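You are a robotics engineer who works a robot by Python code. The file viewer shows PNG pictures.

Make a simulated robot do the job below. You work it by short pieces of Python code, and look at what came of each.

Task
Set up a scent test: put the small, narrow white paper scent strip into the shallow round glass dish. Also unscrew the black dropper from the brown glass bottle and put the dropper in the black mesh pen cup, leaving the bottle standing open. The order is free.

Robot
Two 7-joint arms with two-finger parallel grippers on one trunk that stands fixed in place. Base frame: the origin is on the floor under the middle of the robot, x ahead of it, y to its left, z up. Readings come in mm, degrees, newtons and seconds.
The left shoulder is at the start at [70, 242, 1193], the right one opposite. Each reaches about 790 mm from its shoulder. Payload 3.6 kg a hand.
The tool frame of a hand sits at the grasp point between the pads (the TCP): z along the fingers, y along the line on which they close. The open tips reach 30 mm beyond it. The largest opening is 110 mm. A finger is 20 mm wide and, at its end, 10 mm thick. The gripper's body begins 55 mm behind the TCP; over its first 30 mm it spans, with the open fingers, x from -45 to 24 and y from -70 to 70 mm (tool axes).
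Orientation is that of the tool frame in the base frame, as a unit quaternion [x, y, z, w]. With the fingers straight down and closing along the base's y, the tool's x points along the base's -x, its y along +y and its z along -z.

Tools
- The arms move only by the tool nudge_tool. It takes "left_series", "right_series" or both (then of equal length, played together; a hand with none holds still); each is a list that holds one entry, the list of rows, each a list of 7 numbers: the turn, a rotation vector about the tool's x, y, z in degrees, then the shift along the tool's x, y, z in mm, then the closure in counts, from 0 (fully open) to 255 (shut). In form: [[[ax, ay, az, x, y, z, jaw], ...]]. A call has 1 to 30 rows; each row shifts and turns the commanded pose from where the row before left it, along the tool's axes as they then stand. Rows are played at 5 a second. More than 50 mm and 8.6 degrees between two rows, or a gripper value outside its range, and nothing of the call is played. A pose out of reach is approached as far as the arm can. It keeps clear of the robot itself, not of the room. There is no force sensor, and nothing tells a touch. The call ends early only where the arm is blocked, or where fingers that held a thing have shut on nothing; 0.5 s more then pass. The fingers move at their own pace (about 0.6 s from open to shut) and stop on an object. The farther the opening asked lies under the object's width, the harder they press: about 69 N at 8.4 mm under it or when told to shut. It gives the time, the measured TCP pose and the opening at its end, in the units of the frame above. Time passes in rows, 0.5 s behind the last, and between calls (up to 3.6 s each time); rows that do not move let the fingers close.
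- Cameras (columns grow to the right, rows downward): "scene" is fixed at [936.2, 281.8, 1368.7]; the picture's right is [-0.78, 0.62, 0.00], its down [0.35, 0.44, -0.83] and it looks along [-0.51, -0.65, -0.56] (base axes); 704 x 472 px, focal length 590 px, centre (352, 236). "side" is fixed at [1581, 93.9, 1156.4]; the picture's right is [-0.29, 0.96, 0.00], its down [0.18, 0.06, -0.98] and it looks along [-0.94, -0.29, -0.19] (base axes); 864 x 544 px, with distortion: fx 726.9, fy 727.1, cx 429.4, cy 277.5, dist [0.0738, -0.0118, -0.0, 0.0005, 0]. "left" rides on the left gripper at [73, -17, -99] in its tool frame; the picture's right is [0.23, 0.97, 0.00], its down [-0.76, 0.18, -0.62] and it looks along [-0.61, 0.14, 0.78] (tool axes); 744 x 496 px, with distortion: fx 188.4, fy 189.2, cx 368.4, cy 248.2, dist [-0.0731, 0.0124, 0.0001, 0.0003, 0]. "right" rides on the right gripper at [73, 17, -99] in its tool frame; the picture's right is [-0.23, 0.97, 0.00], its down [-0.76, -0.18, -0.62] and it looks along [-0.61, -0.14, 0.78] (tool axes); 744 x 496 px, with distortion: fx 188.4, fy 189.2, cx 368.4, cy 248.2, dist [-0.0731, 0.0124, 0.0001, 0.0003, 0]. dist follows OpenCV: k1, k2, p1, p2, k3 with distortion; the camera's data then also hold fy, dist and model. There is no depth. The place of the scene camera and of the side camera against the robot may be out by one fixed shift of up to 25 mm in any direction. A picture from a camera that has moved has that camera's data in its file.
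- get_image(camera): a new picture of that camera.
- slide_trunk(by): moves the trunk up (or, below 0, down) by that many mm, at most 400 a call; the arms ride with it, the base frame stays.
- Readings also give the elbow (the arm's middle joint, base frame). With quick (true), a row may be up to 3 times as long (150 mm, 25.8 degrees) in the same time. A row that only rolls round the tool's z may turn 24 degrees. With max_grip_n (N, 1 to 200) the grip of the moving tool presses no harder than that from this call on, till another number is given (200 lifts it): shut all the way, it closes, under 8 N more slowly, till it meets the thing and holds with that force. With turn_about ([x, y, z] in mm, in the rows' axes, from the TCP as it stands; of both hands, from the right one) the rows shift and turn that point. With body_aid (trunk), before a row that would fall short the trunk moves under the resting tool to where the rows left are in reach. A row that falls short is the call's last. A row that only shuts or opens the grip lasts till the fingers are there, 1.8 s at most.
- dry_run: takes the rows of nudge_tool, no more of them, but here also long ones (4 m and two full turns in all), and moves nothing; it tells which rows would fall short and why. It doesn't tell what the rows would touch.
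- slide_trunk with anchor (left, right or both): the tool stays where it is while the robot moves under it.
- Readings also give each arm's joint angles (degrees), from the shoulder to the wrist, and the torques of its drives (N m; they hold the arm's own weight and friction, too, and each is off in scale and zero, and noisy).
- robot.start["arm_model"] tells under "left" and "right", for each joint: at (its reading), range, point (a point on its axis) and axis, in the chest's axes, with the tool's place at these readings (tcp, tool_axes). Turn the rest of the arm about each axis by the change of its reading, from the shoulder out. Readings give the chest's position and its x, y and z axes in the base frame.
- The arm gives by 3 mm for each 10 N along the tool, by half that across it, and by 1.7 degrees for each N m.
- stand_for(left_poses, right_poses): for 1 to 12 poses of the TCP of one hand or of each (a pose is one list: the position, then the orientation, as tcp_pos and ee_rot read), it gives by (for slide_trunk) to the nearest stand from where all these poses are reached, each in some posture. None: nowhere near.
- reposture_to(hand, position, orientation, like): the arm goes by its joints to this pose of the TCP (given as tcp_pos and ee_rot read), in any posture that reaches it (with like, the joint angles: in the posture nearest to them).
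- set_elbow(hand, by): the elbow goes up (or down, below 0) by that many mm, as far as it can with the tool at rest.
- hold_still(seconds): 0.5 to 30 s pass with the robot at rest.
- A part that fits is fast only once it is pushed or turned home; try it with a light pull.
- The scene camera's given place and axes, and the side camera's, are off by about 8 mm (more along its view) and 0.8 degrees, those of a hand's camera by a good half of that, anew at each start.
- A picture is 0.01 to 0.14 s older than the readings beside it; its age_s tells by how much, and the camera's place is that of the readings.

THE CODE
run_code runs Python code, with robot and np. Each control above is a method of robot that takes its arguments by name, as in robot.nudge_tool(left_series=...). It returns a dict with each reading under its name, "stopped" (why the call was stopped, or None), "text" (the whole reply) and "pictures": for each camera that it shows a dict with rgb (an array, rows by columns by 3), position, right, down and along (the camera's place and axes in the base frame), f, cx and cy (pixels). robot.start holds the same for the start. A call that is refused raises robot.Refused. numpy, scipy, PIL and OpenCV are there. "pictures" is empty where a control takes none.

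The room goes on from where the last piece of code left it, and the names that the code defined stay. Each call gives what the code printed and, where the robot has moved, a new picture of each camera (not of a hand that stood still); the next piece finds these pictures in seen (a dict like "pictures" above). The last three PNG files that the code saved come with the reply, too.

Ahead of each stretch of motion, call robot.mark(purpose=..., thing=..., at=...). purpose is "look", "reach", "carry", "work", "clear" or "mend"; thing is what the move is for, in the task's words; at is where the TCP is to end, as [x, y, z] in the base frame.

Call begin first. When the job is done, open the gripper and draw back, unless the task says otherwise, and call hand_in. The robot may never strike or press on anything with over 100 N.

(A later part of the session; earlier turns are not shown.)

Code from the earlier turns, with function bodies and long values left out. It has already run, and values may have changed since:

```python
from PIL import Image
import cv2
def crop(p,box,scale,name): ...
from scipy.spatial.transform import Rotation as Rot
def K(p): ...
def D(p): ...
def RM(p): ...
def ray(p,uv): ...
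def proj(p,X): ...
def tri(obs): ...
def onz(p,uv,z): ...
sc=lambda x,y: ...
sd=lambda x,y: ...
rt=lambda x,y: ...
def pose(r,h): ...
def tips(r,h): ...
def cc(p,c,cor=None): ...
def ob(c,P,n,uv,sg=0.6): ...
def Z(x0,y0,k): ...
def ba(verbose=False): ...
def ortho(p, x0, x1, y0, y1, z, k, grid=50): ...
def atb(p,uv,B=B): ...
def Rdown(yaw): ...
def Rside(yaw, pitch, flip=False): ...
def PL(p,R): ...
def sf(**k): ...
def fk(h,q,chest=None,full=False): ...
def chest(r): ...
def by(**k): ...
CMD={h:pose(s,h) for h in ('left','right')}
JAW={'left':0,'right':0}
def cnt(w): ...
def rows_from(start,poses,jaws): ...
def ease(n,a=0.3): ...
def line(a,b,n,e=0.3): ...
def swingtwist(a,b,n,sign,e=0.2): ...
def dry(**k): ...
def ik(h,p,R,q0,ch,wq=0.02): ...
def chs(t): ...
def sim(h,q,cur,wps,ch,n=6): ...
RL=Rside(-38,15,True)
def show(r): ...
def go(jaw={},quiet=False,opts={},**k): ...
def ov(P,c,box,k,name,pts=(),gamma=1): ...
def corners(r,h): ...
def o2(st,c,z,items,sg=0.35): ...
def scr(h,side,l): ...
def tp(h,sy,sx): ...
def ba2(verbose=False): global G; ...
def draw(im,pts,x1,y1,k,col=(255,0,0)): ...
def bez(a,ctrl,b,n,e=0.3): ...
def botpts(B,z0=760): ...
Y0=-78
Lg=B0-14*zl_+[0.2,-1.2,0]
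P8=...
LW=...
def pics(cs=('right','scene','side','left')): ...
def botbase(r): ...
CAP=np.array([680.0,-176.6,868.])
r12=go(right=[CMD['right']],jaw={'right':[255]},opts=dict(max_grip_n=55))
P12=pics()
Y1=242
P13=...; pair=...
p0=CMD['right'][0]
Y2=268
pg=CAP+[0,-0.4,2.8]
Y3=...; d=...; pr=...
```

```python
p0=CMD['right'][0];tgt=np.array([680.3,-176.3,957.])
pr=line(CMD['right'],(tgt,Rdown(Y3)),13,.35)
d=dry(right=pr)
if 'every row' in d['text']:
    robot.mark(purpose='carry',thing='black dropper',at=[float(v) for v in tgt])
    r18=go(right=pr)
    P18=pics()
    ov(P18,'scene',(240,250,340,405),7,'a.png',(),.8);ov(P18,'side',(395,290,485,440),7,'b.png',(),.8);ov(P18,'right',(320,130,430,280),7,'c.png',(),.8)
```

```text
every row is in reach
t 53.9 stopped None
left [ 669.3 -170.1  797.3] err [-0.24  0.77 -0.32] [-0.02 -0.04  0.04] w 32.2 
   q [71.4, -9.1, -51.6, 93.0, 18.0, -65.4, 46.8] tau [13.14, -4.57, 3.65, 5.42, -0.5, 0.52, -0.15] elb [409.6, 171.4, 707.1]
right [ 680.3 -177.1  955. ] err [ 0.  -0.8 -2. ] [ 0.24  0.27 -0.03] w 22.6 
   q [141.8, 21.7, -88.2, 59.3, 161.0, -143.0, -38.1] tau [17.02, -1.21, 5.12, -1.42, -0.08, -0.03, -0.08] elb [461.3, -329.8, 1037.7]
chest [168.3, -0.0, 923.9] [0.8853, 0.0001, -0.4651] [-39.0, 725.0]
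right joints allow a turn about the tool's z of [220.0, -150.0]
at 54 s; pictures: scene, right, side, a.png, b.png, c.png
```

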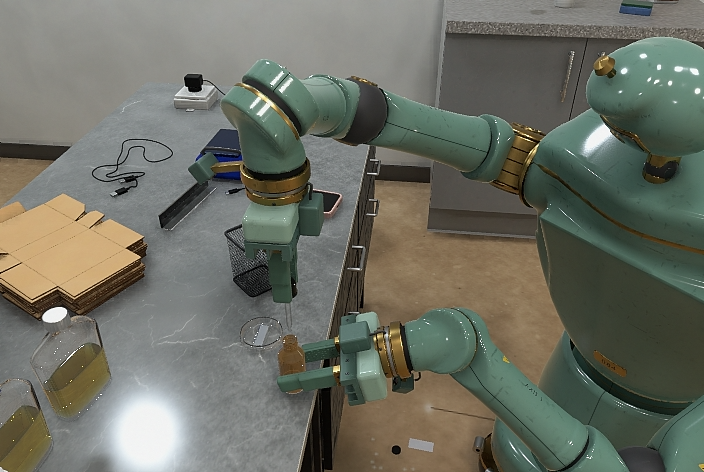

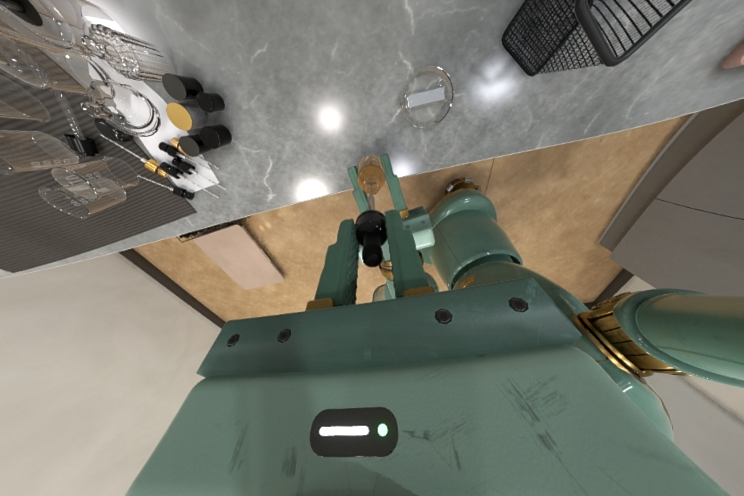

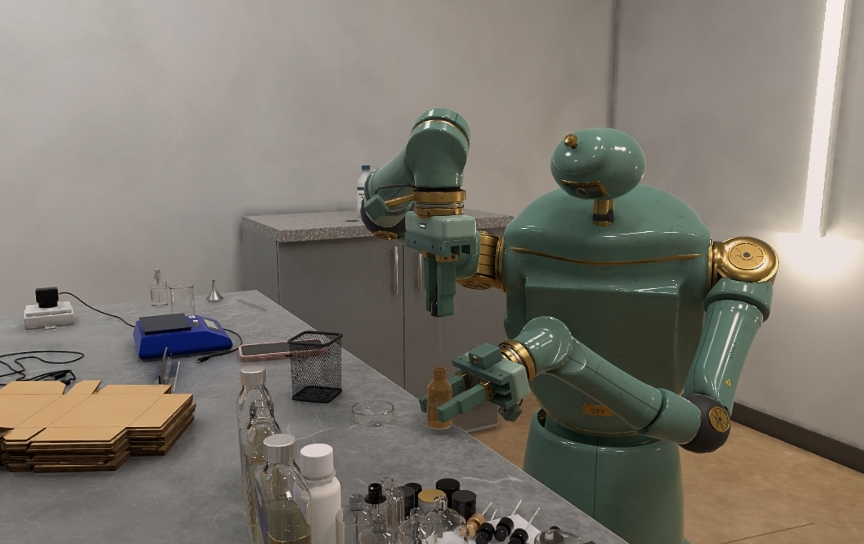

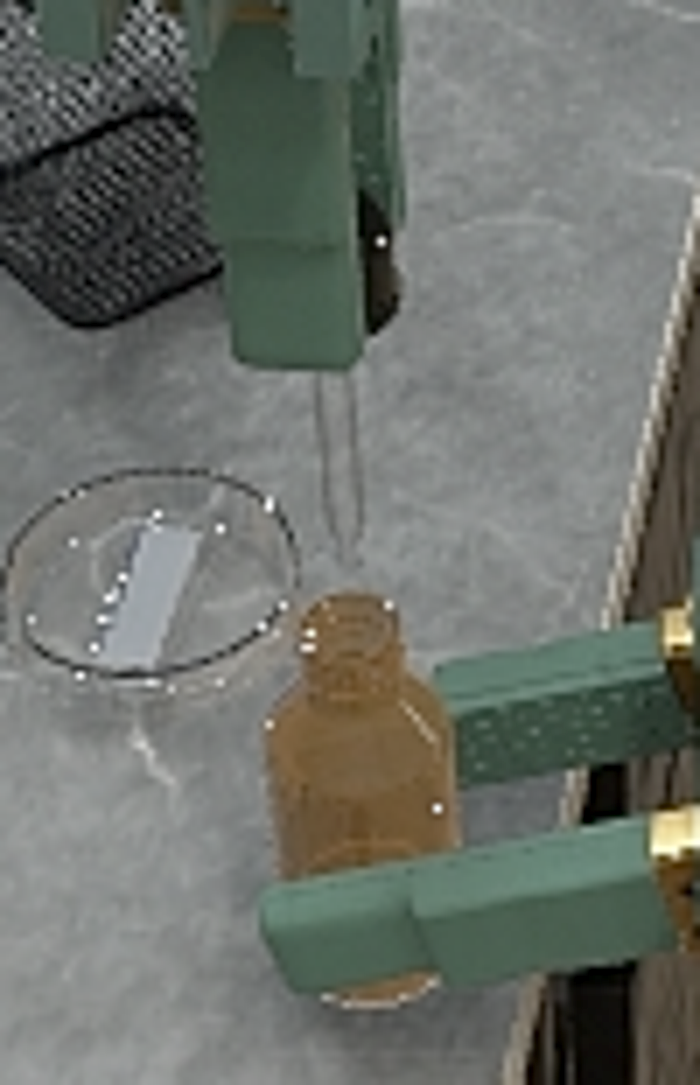

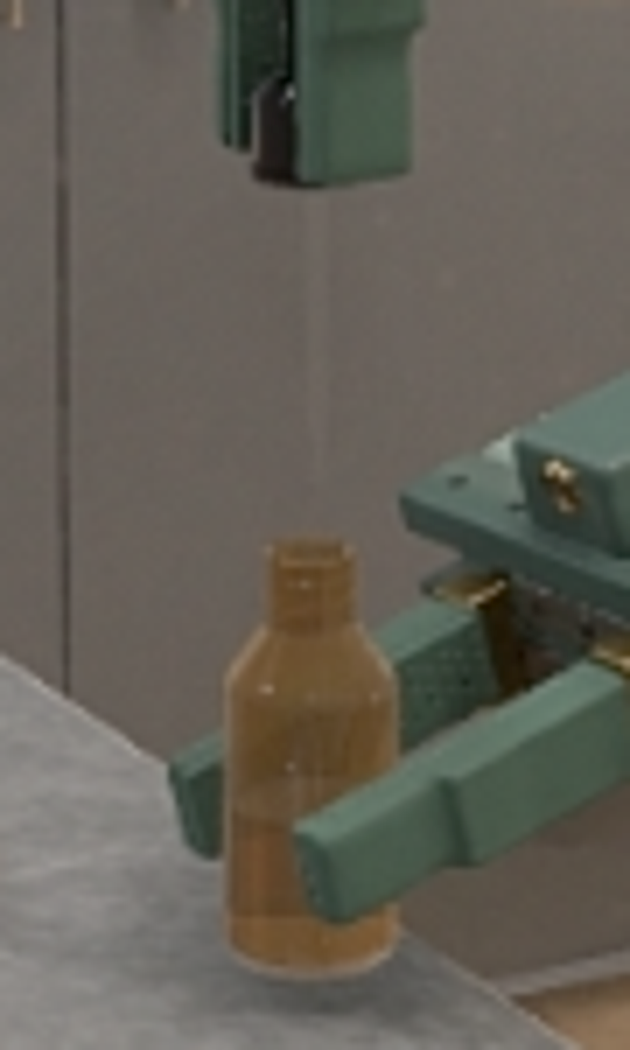

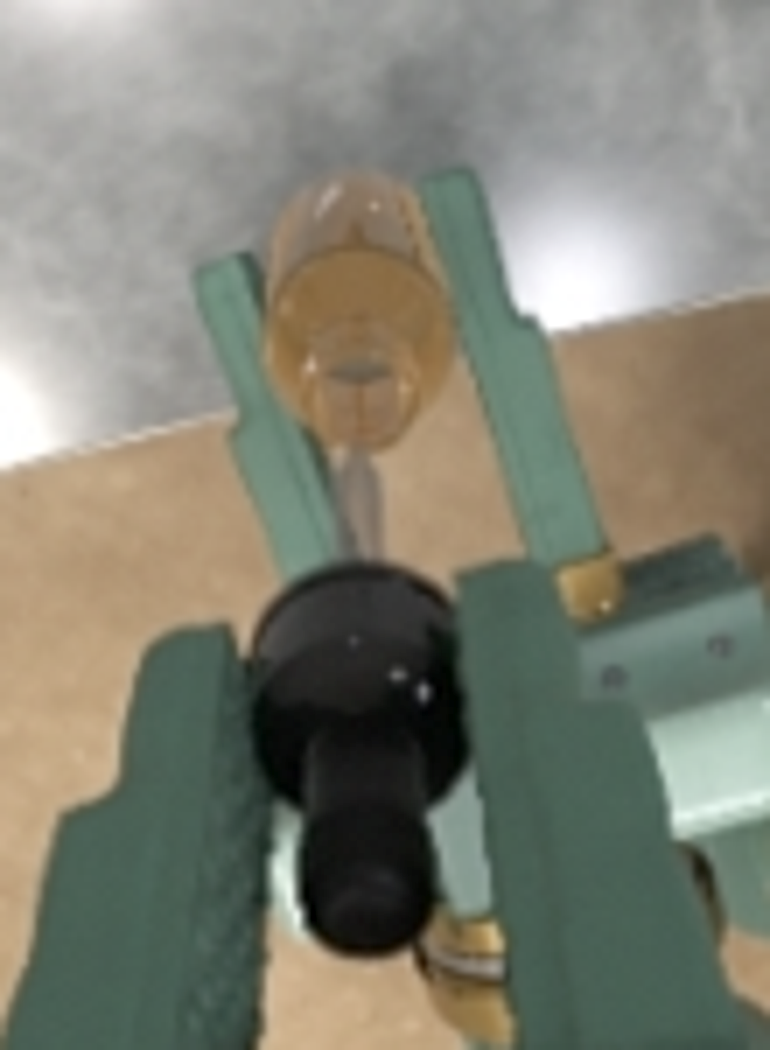

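```python
T,e=tri([(cc(P18['scene'],'scene'),Z(240,250,7)(346,570)),(cc(P18['side'],'side'),Z(395,290,7)(319,490))]);print(T,e)
p,R=pose(r18,'right');print(R.inv().apply(T-p))
print(atb(cc(P18['scene'],'scene'),Z(240,250,7)(346,570),p),atb(cc(P18['side'],'side'),Z(395,290,7)(312,550),p))
CUP=np.array([601.3,-400.0,0])
for zc in (962,968,974):
    dry(right=line(CMD['right'],(CUP+[0,0,zc],Rdown(Y3)),14))
# lean: wrist back toward the shoulder
dirn=np.array([417,-158,0.]);dirn/=np.linalg.norm(dirn)
def lean(a,yw=135): return Rot.from_rotvec(np.radians(a)*np.cross([0,0,-1],dirn))*Rdown(yw)
for a in (5,8):
    Rl=lean(a);tp_=CUP+[0,0,872]-Rl.apply([0,0,96]);print(tp_)
    dry(right=line(CMD['right'],(tp_,Rl),14))
ims=[]
for c,box in (('scene',(270,295,310,345)),('side',(420,310,460,375))):
    a=P18[c]['rgb'][box[1]:box[3],box[0]:box[2]].astype(float);m=np.median(a,axis=(0,1))
    ims.append(cv2.resize(np.clip((a-m)*4+128,0,255).astype(np.uint8),None,fx=12,fy=12,interpolation=cv2.INTER_CUBIC))
Image.fromarray(ims[0]).save('a.png');Image.fromarray(ims[1]).save('b.png')
```

```text
[ 679.7  -176.94  860.53] [1.0, 1.0]
[ 0.06  0.27 94.47]
(-0.2, np.float64(862.0)) (0.3, np.float64(847.9))
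every row is in reach
right hand would fall short: row 11 (row 11: joint 5 at its end (1 is at the shoulder); short by 20.0 mm and 0.0 degrees; another posture of the arm reaches the last pose; with body_aid the robot looks for a place from which the rows are in reach)
right hand would fall short: row 8, 10, 13 (row 8: joint 5 at its end (1 is at the shoulder); short by 13.0 mm and 0.0 degrees; another posture of the arm reaches the last pose; with body_aid the robot looks for a place from which the rows are in reach)
[ 593.48 -397.04  967.63]
every row is in reach
[ 588.81 -395.27  967.07]
every row is in reach
at 54 s; pictures: scene, side, a.png, b.png
```

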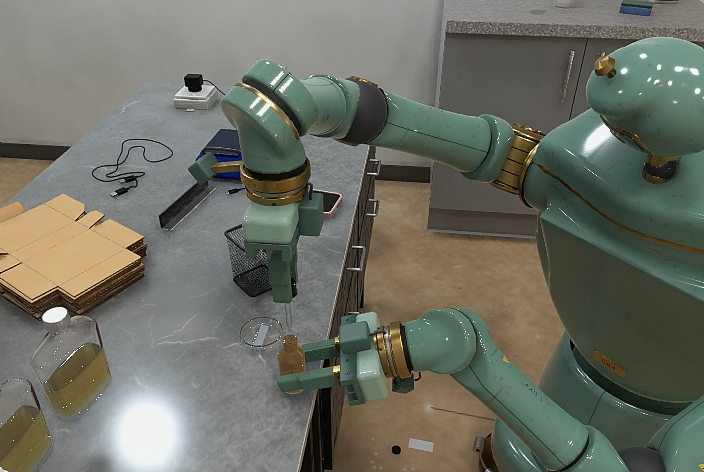

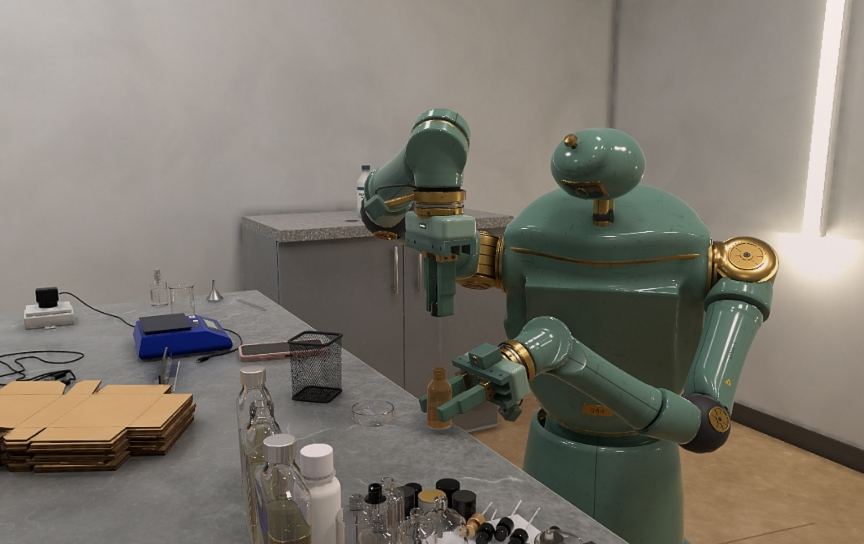

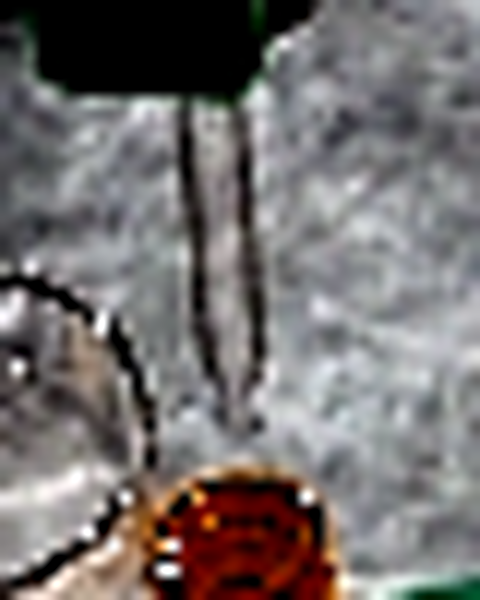

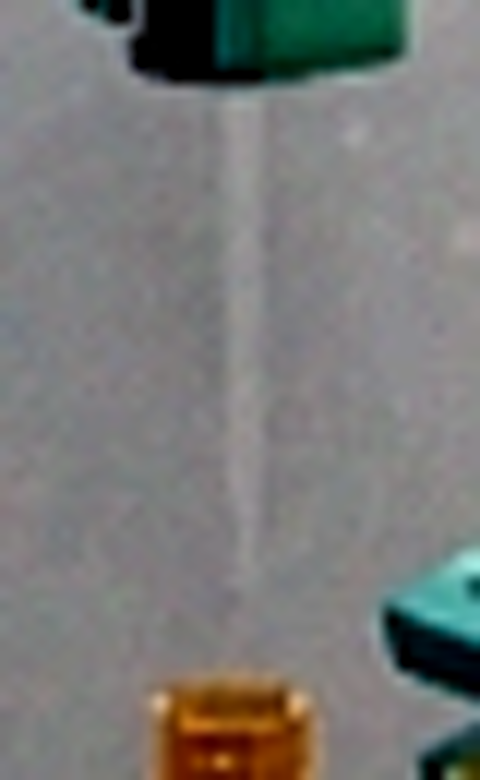

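```python
dirn=np.array([1,-1,0.])/np.sqrt(2)
RC=lean(12);zc_=RC.apply([0,0,1]);LT=95.5
def cup_tcp(ztip): return CUP+[0,0.8,852]+zc_*(ztip-852)/zc_[2]-LT*zc_
tgt=cup_tcp(876);print(tgt,cup_tcp(766))
pr=line(CMD['right'],(tgt,RC),15,.35)
print(np.array([p+R.apply([0,0,LT]) for p,R in pr]))
d=dry(right=pr+line(pr[-1],(cup_tcp(766),RC),10))
if 'every row' in d['text']:
    robot.mark(purpose='carry',thing='black dropper',at=[float(v) for v in cup_tcp(766)])
    r19=go(right=pr)
    P19=pics()
    p,R=pose(r19,'right');zz=R.apply([0,0,1])
    at_rim=p+zz*(852-p[2])/zz[2];print(at_rim)
    ims=[]
    for c in ('right','scene'):
        im=ortho(cc(P19[c],c),540,660,-460,-340,852,5,50)
        draw(im,[at_rim+R.apply([x,y,0]) for x,y in((10,29),(10,-29),(-10,-29),(-10,29))],660,-340,5);ims.append(im)
    Image.fromarray(np.hstack(ims)).save('a.png')
    ov(P19,'side',(270,250,380,410),6,'b.png',[p+LT*zz],.8)
```

```text
[ 583.65 -381.55  969.41] [ 600.19 -398.09  859.41]
[[ 679.5  -178.44  861.62]
 [ 677.08 -184.86  861.99]
 [ 673.06 -195.56  862.61]
 [ 667.42 -210.55  863.49]
 [ 660.18 -229.81  864.65]
 [ 651.72 -252.28  866.05]
 [ 643.26 -274.75  867.49]
 [ 634.8  -297.22  868.98]
 [ 626.34 -319.68  870.51]
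 [ 617.87 -342.14  872.08]
 [ 610.61 -361.39  873.46]
 [ 604.96 -376.35  874.56]
 [ 600.92 -387.04  875.36]
 [ 598.5  -393.46  875.84]
 [ 597.69 -395.59  876.  ]]
every row is in reach
t 57.2 stopped None
left [ 669.4 -170.1  797. ] err [-0.14  0.77 -0.62] [-0.02 -0.04  0.04] w 32.2 
   q [71.2, -9.0, -51.7, 92.7, 17.8, -65.0, 46.8] tau [12.9, -4.94, 3.42, 5.64, -0.46, 0.53, -0.2] elb [408.3, 172.8, 708.7]
right [ 583.1 -383.3  967.3] err [-0.55 -1.75 -2.11] [ 0.22 -0.01  0.24] w 22.6 
   q [155.2, 58.8, -96.9, 93.3, 157.6, -145.9, -43.8] tau [12.01, -5.1, 5.63, -1.56, -0.09, -0.17, 0.01] elb [335.3, -493.2, 1028.4]
chest [167.1, 0.1, 925.8] [0.8865, 0.0001, -0.4627] [-39.0, 725.0]
right joints allow a turn about the tool's z of [220.0, -140.0]
[ 600.5 -400.1  852. ]
at 57 s; pictures: scene, right, side, a.png, b.png
```

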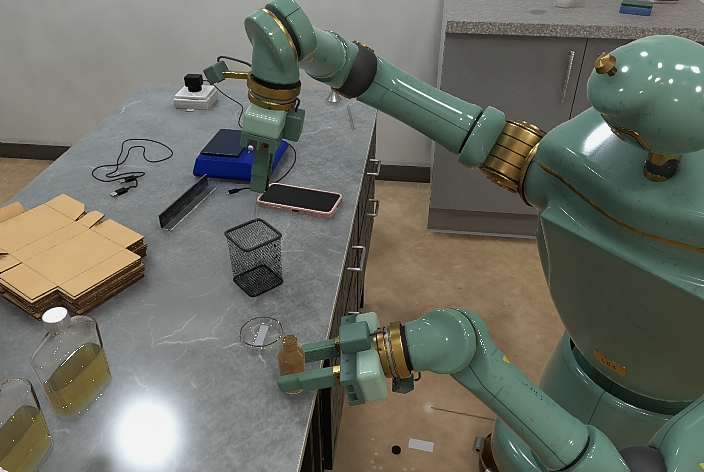

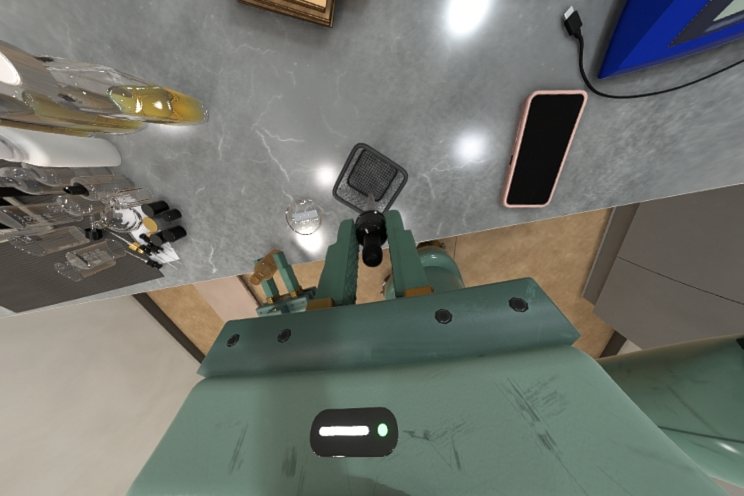

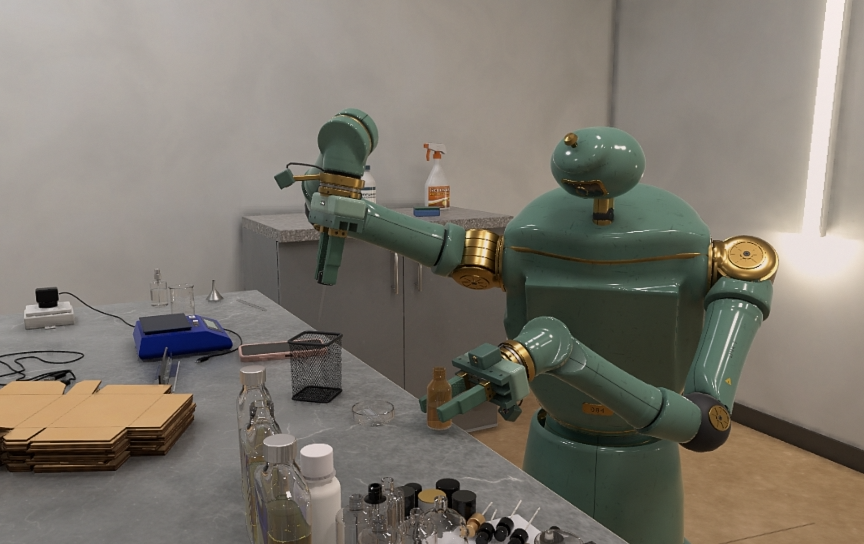

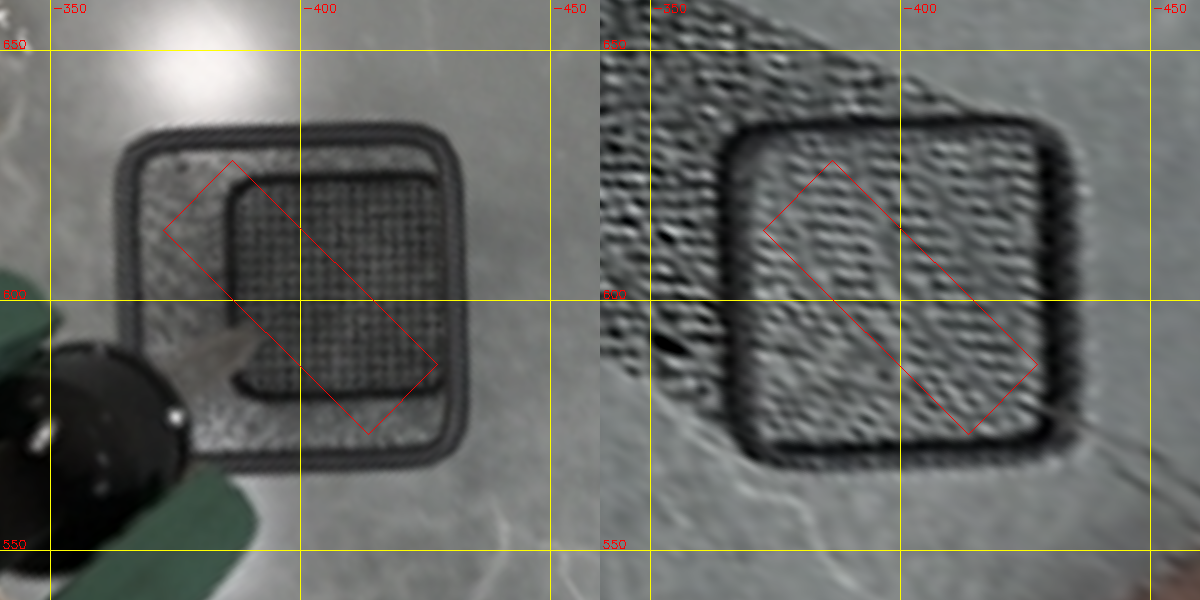

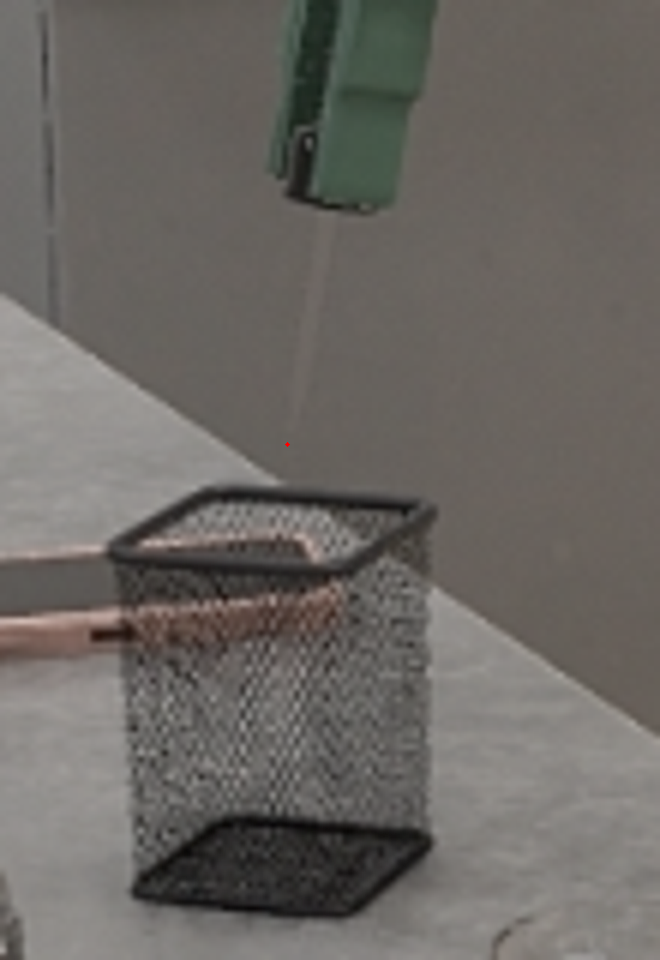

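```python
tgt=cup_tcp(766)+[0,0.9,0]
r20=go(right=line(CMD['right'],(tgt,RC),13,.4))
P20=pics()
p,R=pose(r20,'right');zz=R.apply([0,0,1]);print(p+LT*zz)
ov(P20,'side',(270,290,380,410),8,'b.png',[p+LT*zz],.7);ov(P20,'scene',(205,180,315,305),8,'a.png',[p+LT*zz],.7);ov(P20,'right',(270,130,470,330),5,'c.png',[p+LT*zz],.7)
```

```text
t 59.9 stopped None
left [ 669.4 -170.2  797. ] err [-0.14  0.67 -0.62] [-0.02 -0.04  0.04] w 32.2 
   q [71.2, -9.0, -51.7, 92.7, 17.8, -65.0, 46.8] tau [12.78, -4.23, 3.44, 5.81, -0.55, 0.55, -0.16] elb [408.9, 172.0, 706.7]
right [ 600.4 -399.6  856.9] err [ 0.21 -2.41 -2.51] [ 0.22 -0.01  0.24] w 22.6 
   q [134.7, 65.5, -88.6, 100.8, 135.0, -129.4, -54.8] tau [11.48, -3.14, 6.75, -1.2, -0.24, 0.0, -0.07] elb [332.2, -515.8, 964.1]
chest [167.1, 0.1, 925.8] [0.8866, 0.0001, -0.4626] [-39.0, 725.0]
right joints allow a turn about the tool's z of [240.0, -140.0]
[ 614.51 -413.22  763.43]
at 60 s; pictures: scene, right, side, b.png, a.png, c.png
```

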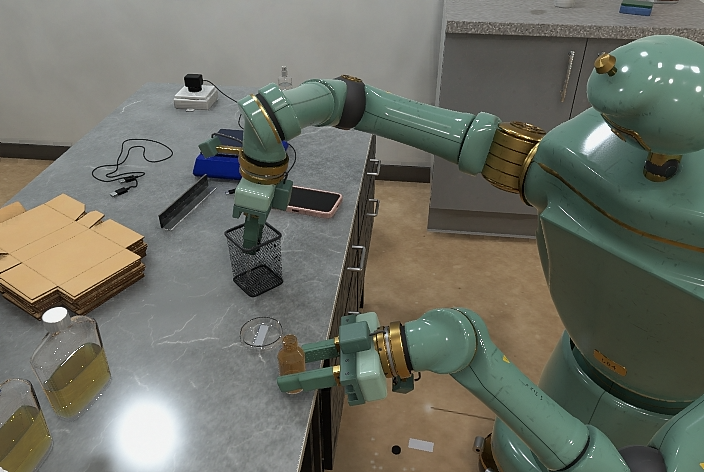

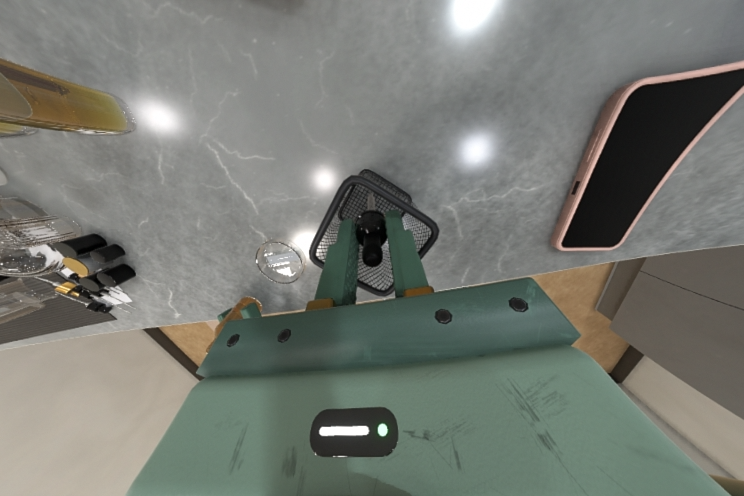

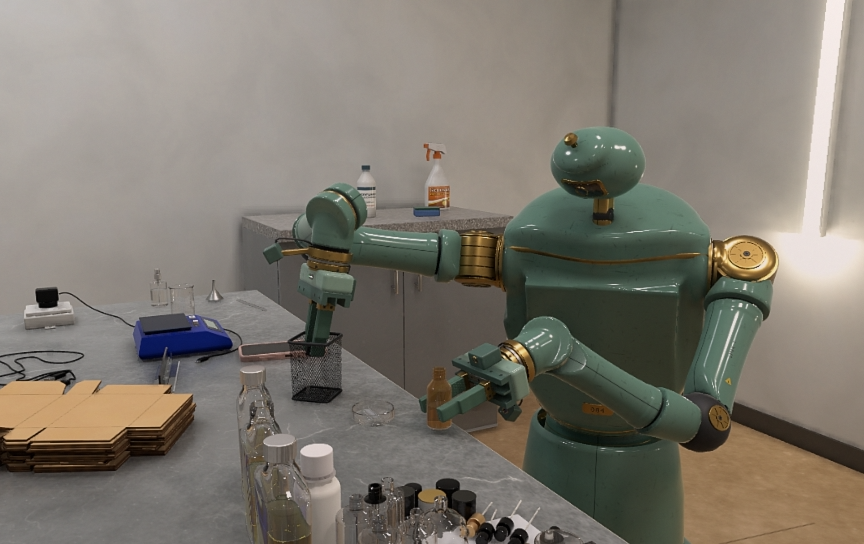

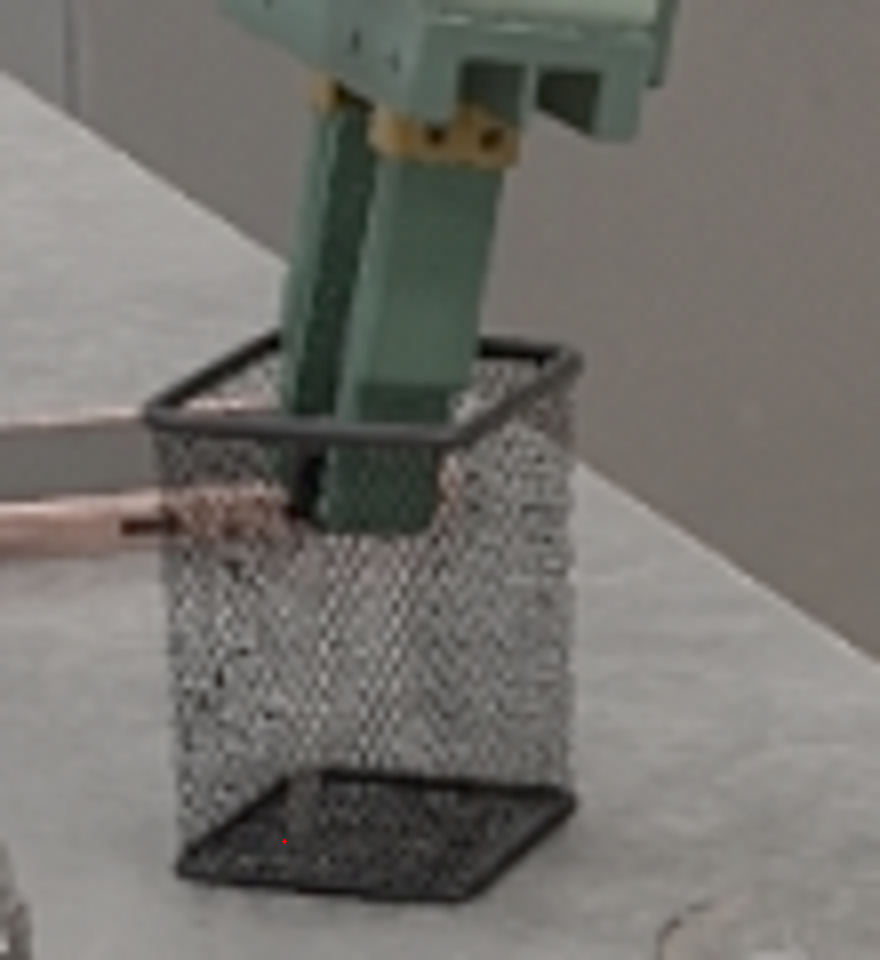

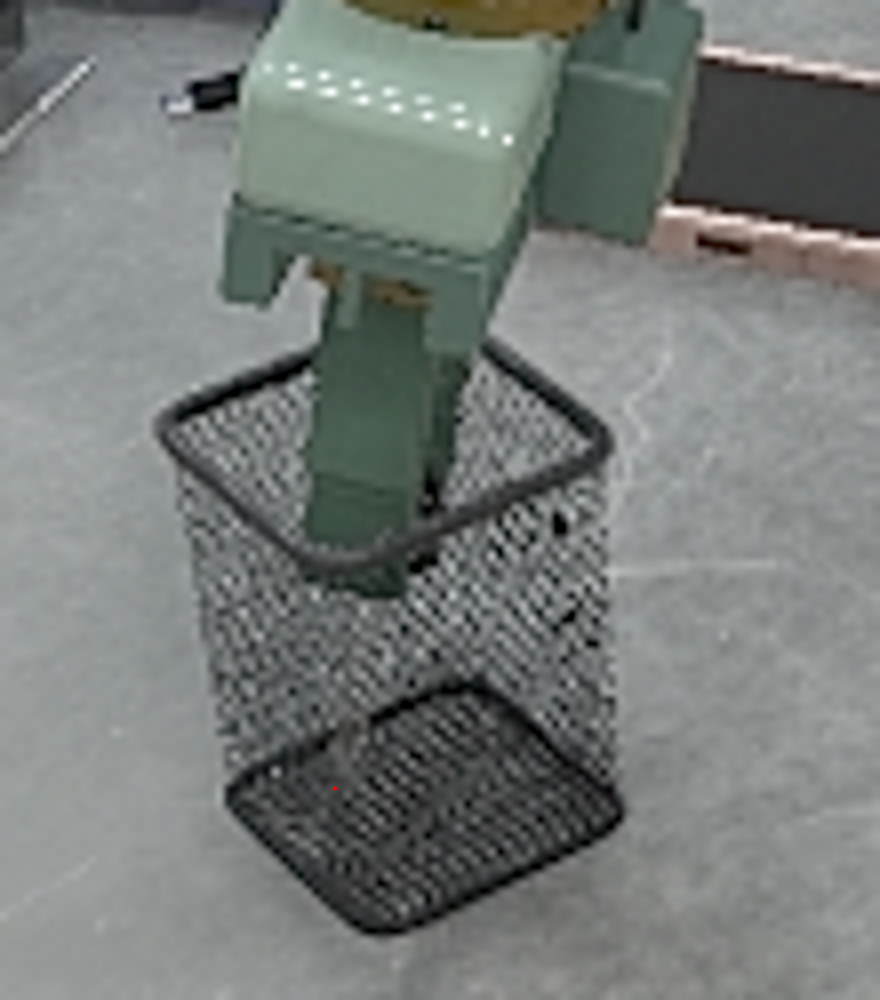

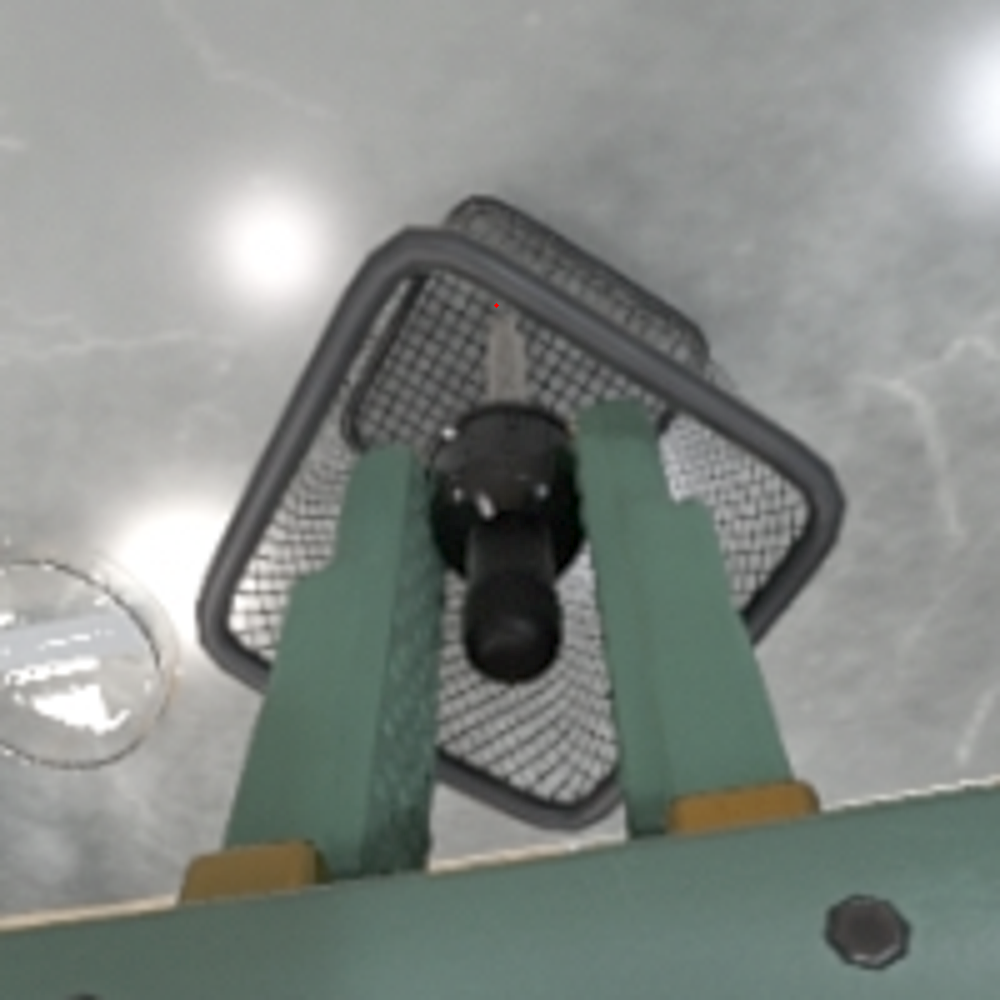

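```python
Rout=cup_tcp(860)
robot.mark(purpose='clear',thing='black dropper',at=[float(v) for v in Rout])
r21=go(right=[CMD['right']]*2,jaw={'right':[cnt(28.5)]*2})
P21=pics()
ov(P21,'side',(270,290,380,410),8,'b.png',(),.7);ov(P21,'right',(270,130,470,330),5,'c.png',(),.7)
```

```text
t 60.9 stopped None
left [ 669.4 -170.1  797. ] err [-0.14  0.77 -0.62] [-0.02 -0.04  0.04] w 32.2 
   q [71.2, -9.0, -51.7, 92.7, 17.8, -65.0, 46.8] tau [13.18, -4.32, 3.43, 5.55, -0.49, 0.52, -0.17] elb [408.9, 172.0, 706.7]
right [ 600.5 -399.1  857.1] err [ 0.31 -1.91 -2.31] [ 0.22 -0.01  0.24] w 28.6 
   q [134.7, 65.4, -88.7, 100.7, 135.1, -129.5, -54.7] tau [11.9, -3.09, 6.52, -0.91, -0.17, -0.09, -0.04] elb [335.3, -512.2, 964.9]
chest [167.1, 0.2, 925.8] [0.8865, 0.0001, -0.4627] [-39.0, 725.0]
right joints allow a turn about the tool's z of [240.0, -140.0]
at 61 s; pictures: scene, right, side, b.png, c.png
```

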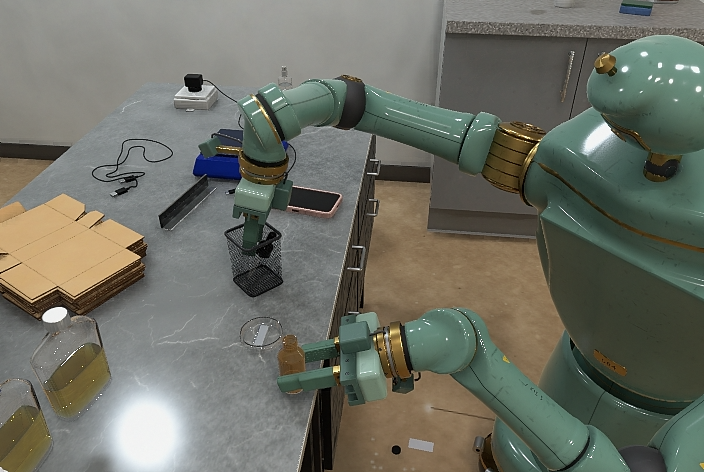

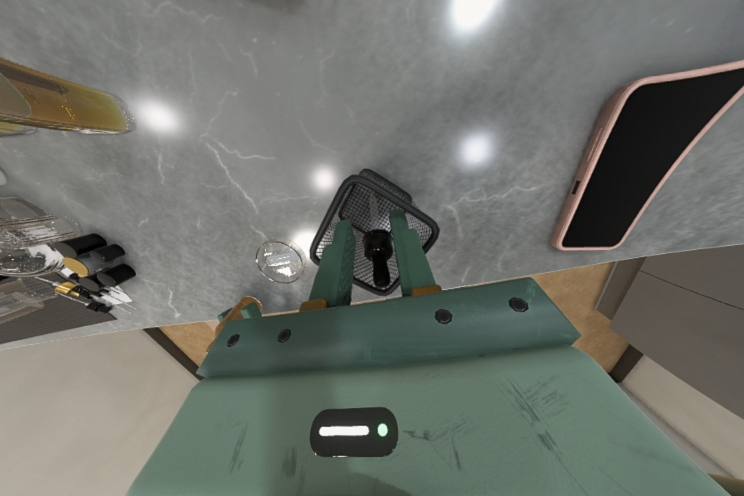

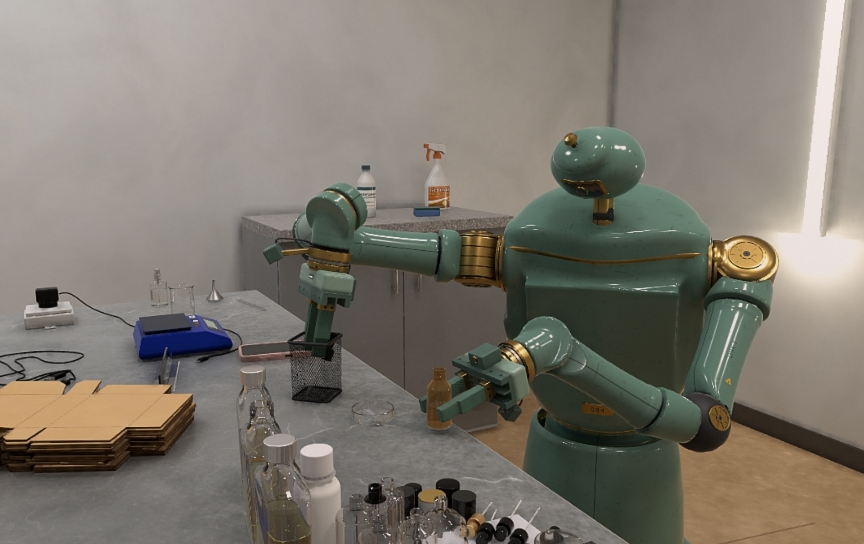

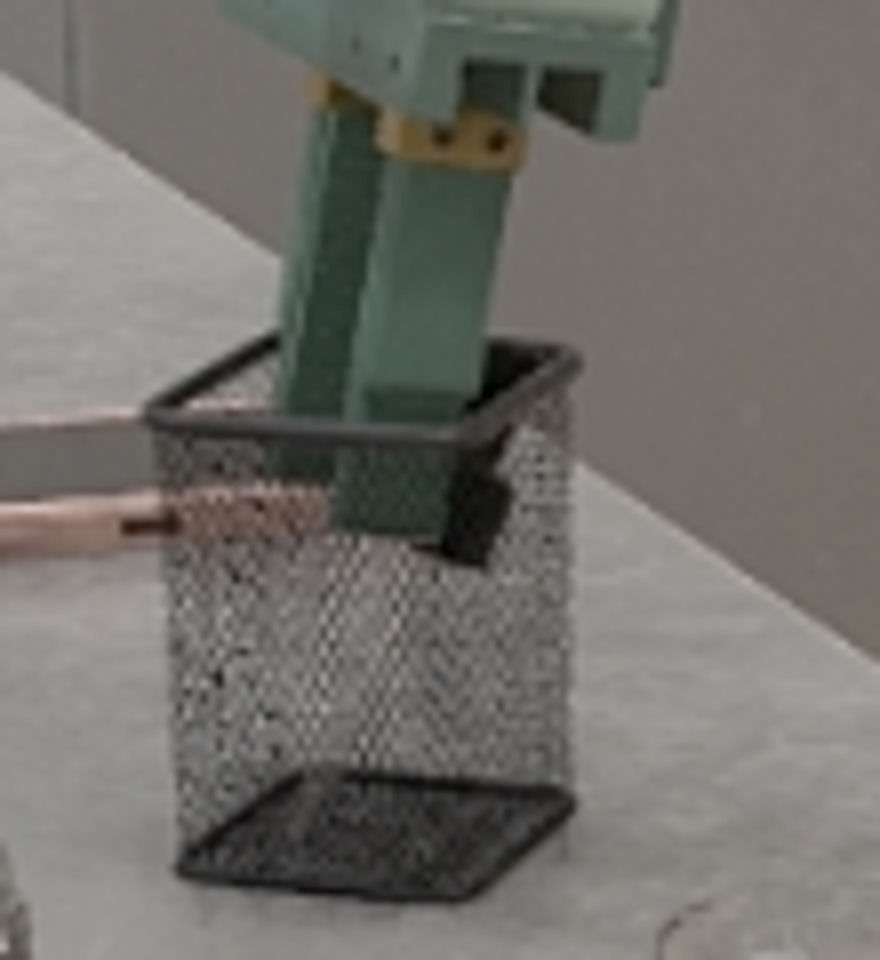

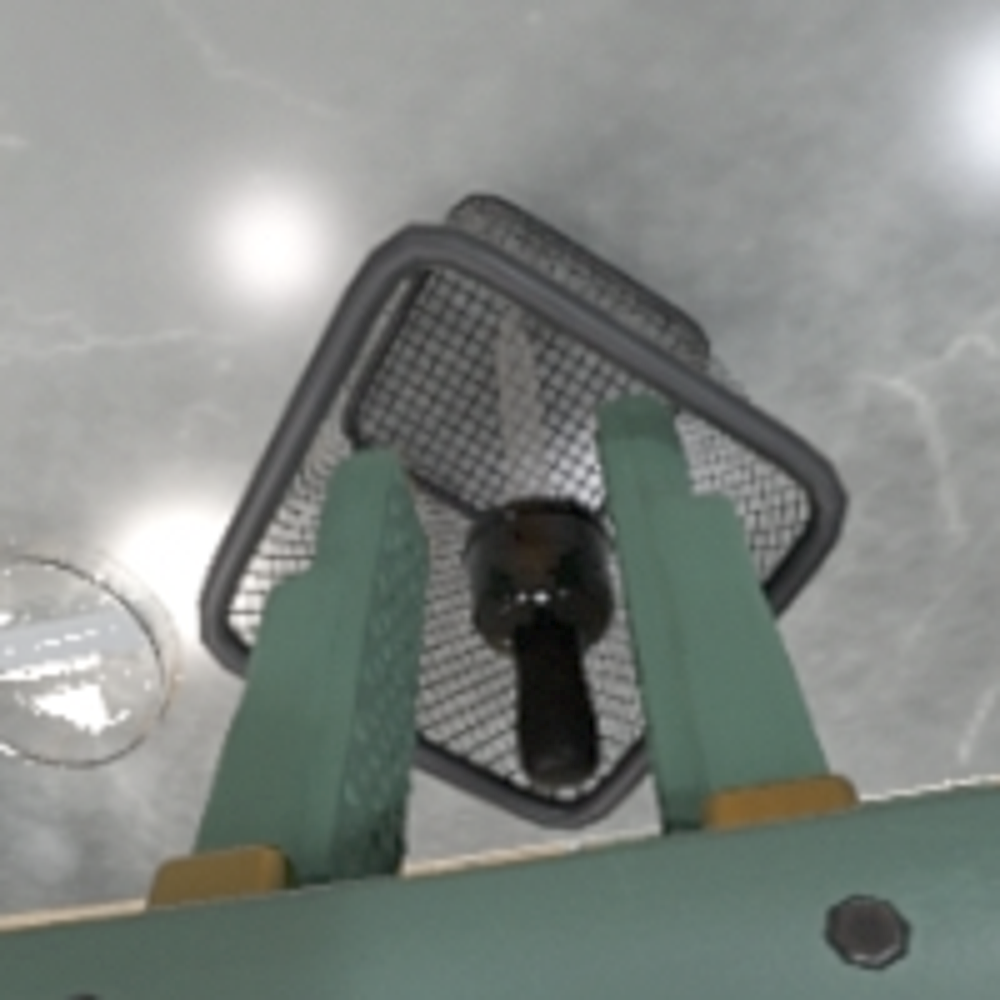

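```python
p0=CMD['right'][0];Rend=np.array([525,-325,965.])
pr=bez(CMD['right'],[p0-70*zc_,p0-112*zc_],(Rend,RC),13,.35)
print(np.array([p+R.apply([0,0,30]) for p,R in pr]))
jr=[JAW['right'] if (p+R.apply([0,0,30]))[2]<905 else 0 for p,R in pr]
pl=bez(CMD['left'],[LW+[40,16,4],Lg+[0,0,14],Lg+[0,0,14]],(Lg+[0,0,-0.8],RL),16,.42)
print(np.array([p for p,R in pl]))
d=dry(right=pr)
if 'every row' in d['text']:
    robot.mark(purpose='clear',thing='black dropper',at=[float(v) for v in Rend])
    r22=go(right=pr,jaw={'right':jr})
    d=dry(left=pl)
    if r22['stopped'] is None and 'every row' in d['text']:
        robot.mark(purpose='carry',thing='brown glass bottle',at=[float(v) for v in Lg])
        r23=go(left=pl)
        P23=pics()
        pair(P8,P23,'side',(405,370,495,485),7,'b.png');pair(P8,P23,'scene',(205,375,290,472),7,'a.png')
```

```text
[[ 604.27 -401.27  832.22]
 [ 603.3  -400.3   838.66]
 [ 601.64 -398.64  849.39]
 [ 599.1  -396.11  864.34]
 [ 595.06 -392.13  883.27]
 [ 589.22 -386.46  901.5 ]
 [ 580.46 -378.02  917.26]
 [ 568.48 -366.56  928.26]
 [ 554.8  -353.53  933.93]
 [ 543.74 -343.02  935.67]
 [ 535.78 -335.46  935.91]
 [ 531.   -330.92  935.75]
 [ 529.41 -329.41  935.66]]
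[[ 670.44 -170.52  797.71]
 [ 673.13 -169.44  797.98]
 [ 677.61 -167.63  798.4 ]
 [ 683.88 -165.09  798.96]
 [ 691.95 -161.82  799.65]
 [ 701.8  -157.79  800.45]
 [ 713.44 -153.02  801.32]
 [ 725.47 -148.06  802.13]
 [ 737.5  -143.09  802.79]
 [ 749.14 -138.27  803.17]
 [ 759.   -134.18  803.06]
 [ 767.   -130.85  802.09]
 [ 772.55 -128.54  799.18]
 [ 774.05 -127.92  794.7 ]
 [ 774.14 -127.87  791.79]
 [ 774.14 -127.87  790.82]]
every row is in reach
t 63.8 stopped None
left [ 669.5 -170.1  796.9] err [-0.04  0.77 -0.72] [-0.08 -0.02  0.13] w 32.2 
   q [71.3, -9.1, -51.6, 92.9, 17.9, -65.3, 46.8] tau [13.43, -4.78, 3.64, 5.86, -0.42, 0.54, -0.19] elb [405.0, 171.8, 710.0]
right [ 524.7 -325.5  963.9] err [-0.3 -0.5 -1.1] [-0.07  0.09 -0.2 ] w 109.9 
   q [165.7, 59.4, -104.0, 109.5, 164.1, -140.3, -32.3] tau [10.34, -5.33, 5.12, -2.57, -0.09, -0.2, 0.01] elb [311.6, -496.0, 1048.3]
chest [166.9, 0.3, 923.8] [0.8855, 0.0001, -0.4647] [-39.0, 725.0]
right joints allow a turn about the tool's z of [200.0, -140.0]
every row is in reach
t 67.3 stopped None
left [ 772.7 -126.4  792.2] err [-1.44  1.47  1.38] [-0.15 -0.07 -0.2 ] w 32.2 
   q [82.9, -3.8, -50.0, 73.1, 28.3, -46.1, 35.4] tau [15.62, -1.89, 3.83, 4.47, -0.18, 0.37, -0.17] elb [449.9, 200.8, 753.8]
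right [ 524.2 -325.5  964.3] err [-0.8 -0.5 -0.7] [ 0.04  0.04 -0.19] w 109.9 
   q [165.5, 59.5, -103.9, 109.5, 164.0, -140.2, -32.4] tau [9.18, -5.75, 5.39, -2.75, -0.24, -0.1, -0.06] elb [311.6, -496.0, 1048.3]
chest [167.7, 0.2, 925.1] [0.8862, 0.0001, -0.4634] [-39.0, 725.0]
left joints allow a turn about the tool's z of [340.0, -170.0]
at 67 s; pictures: scene, right, left, side, b.png, a.png
```

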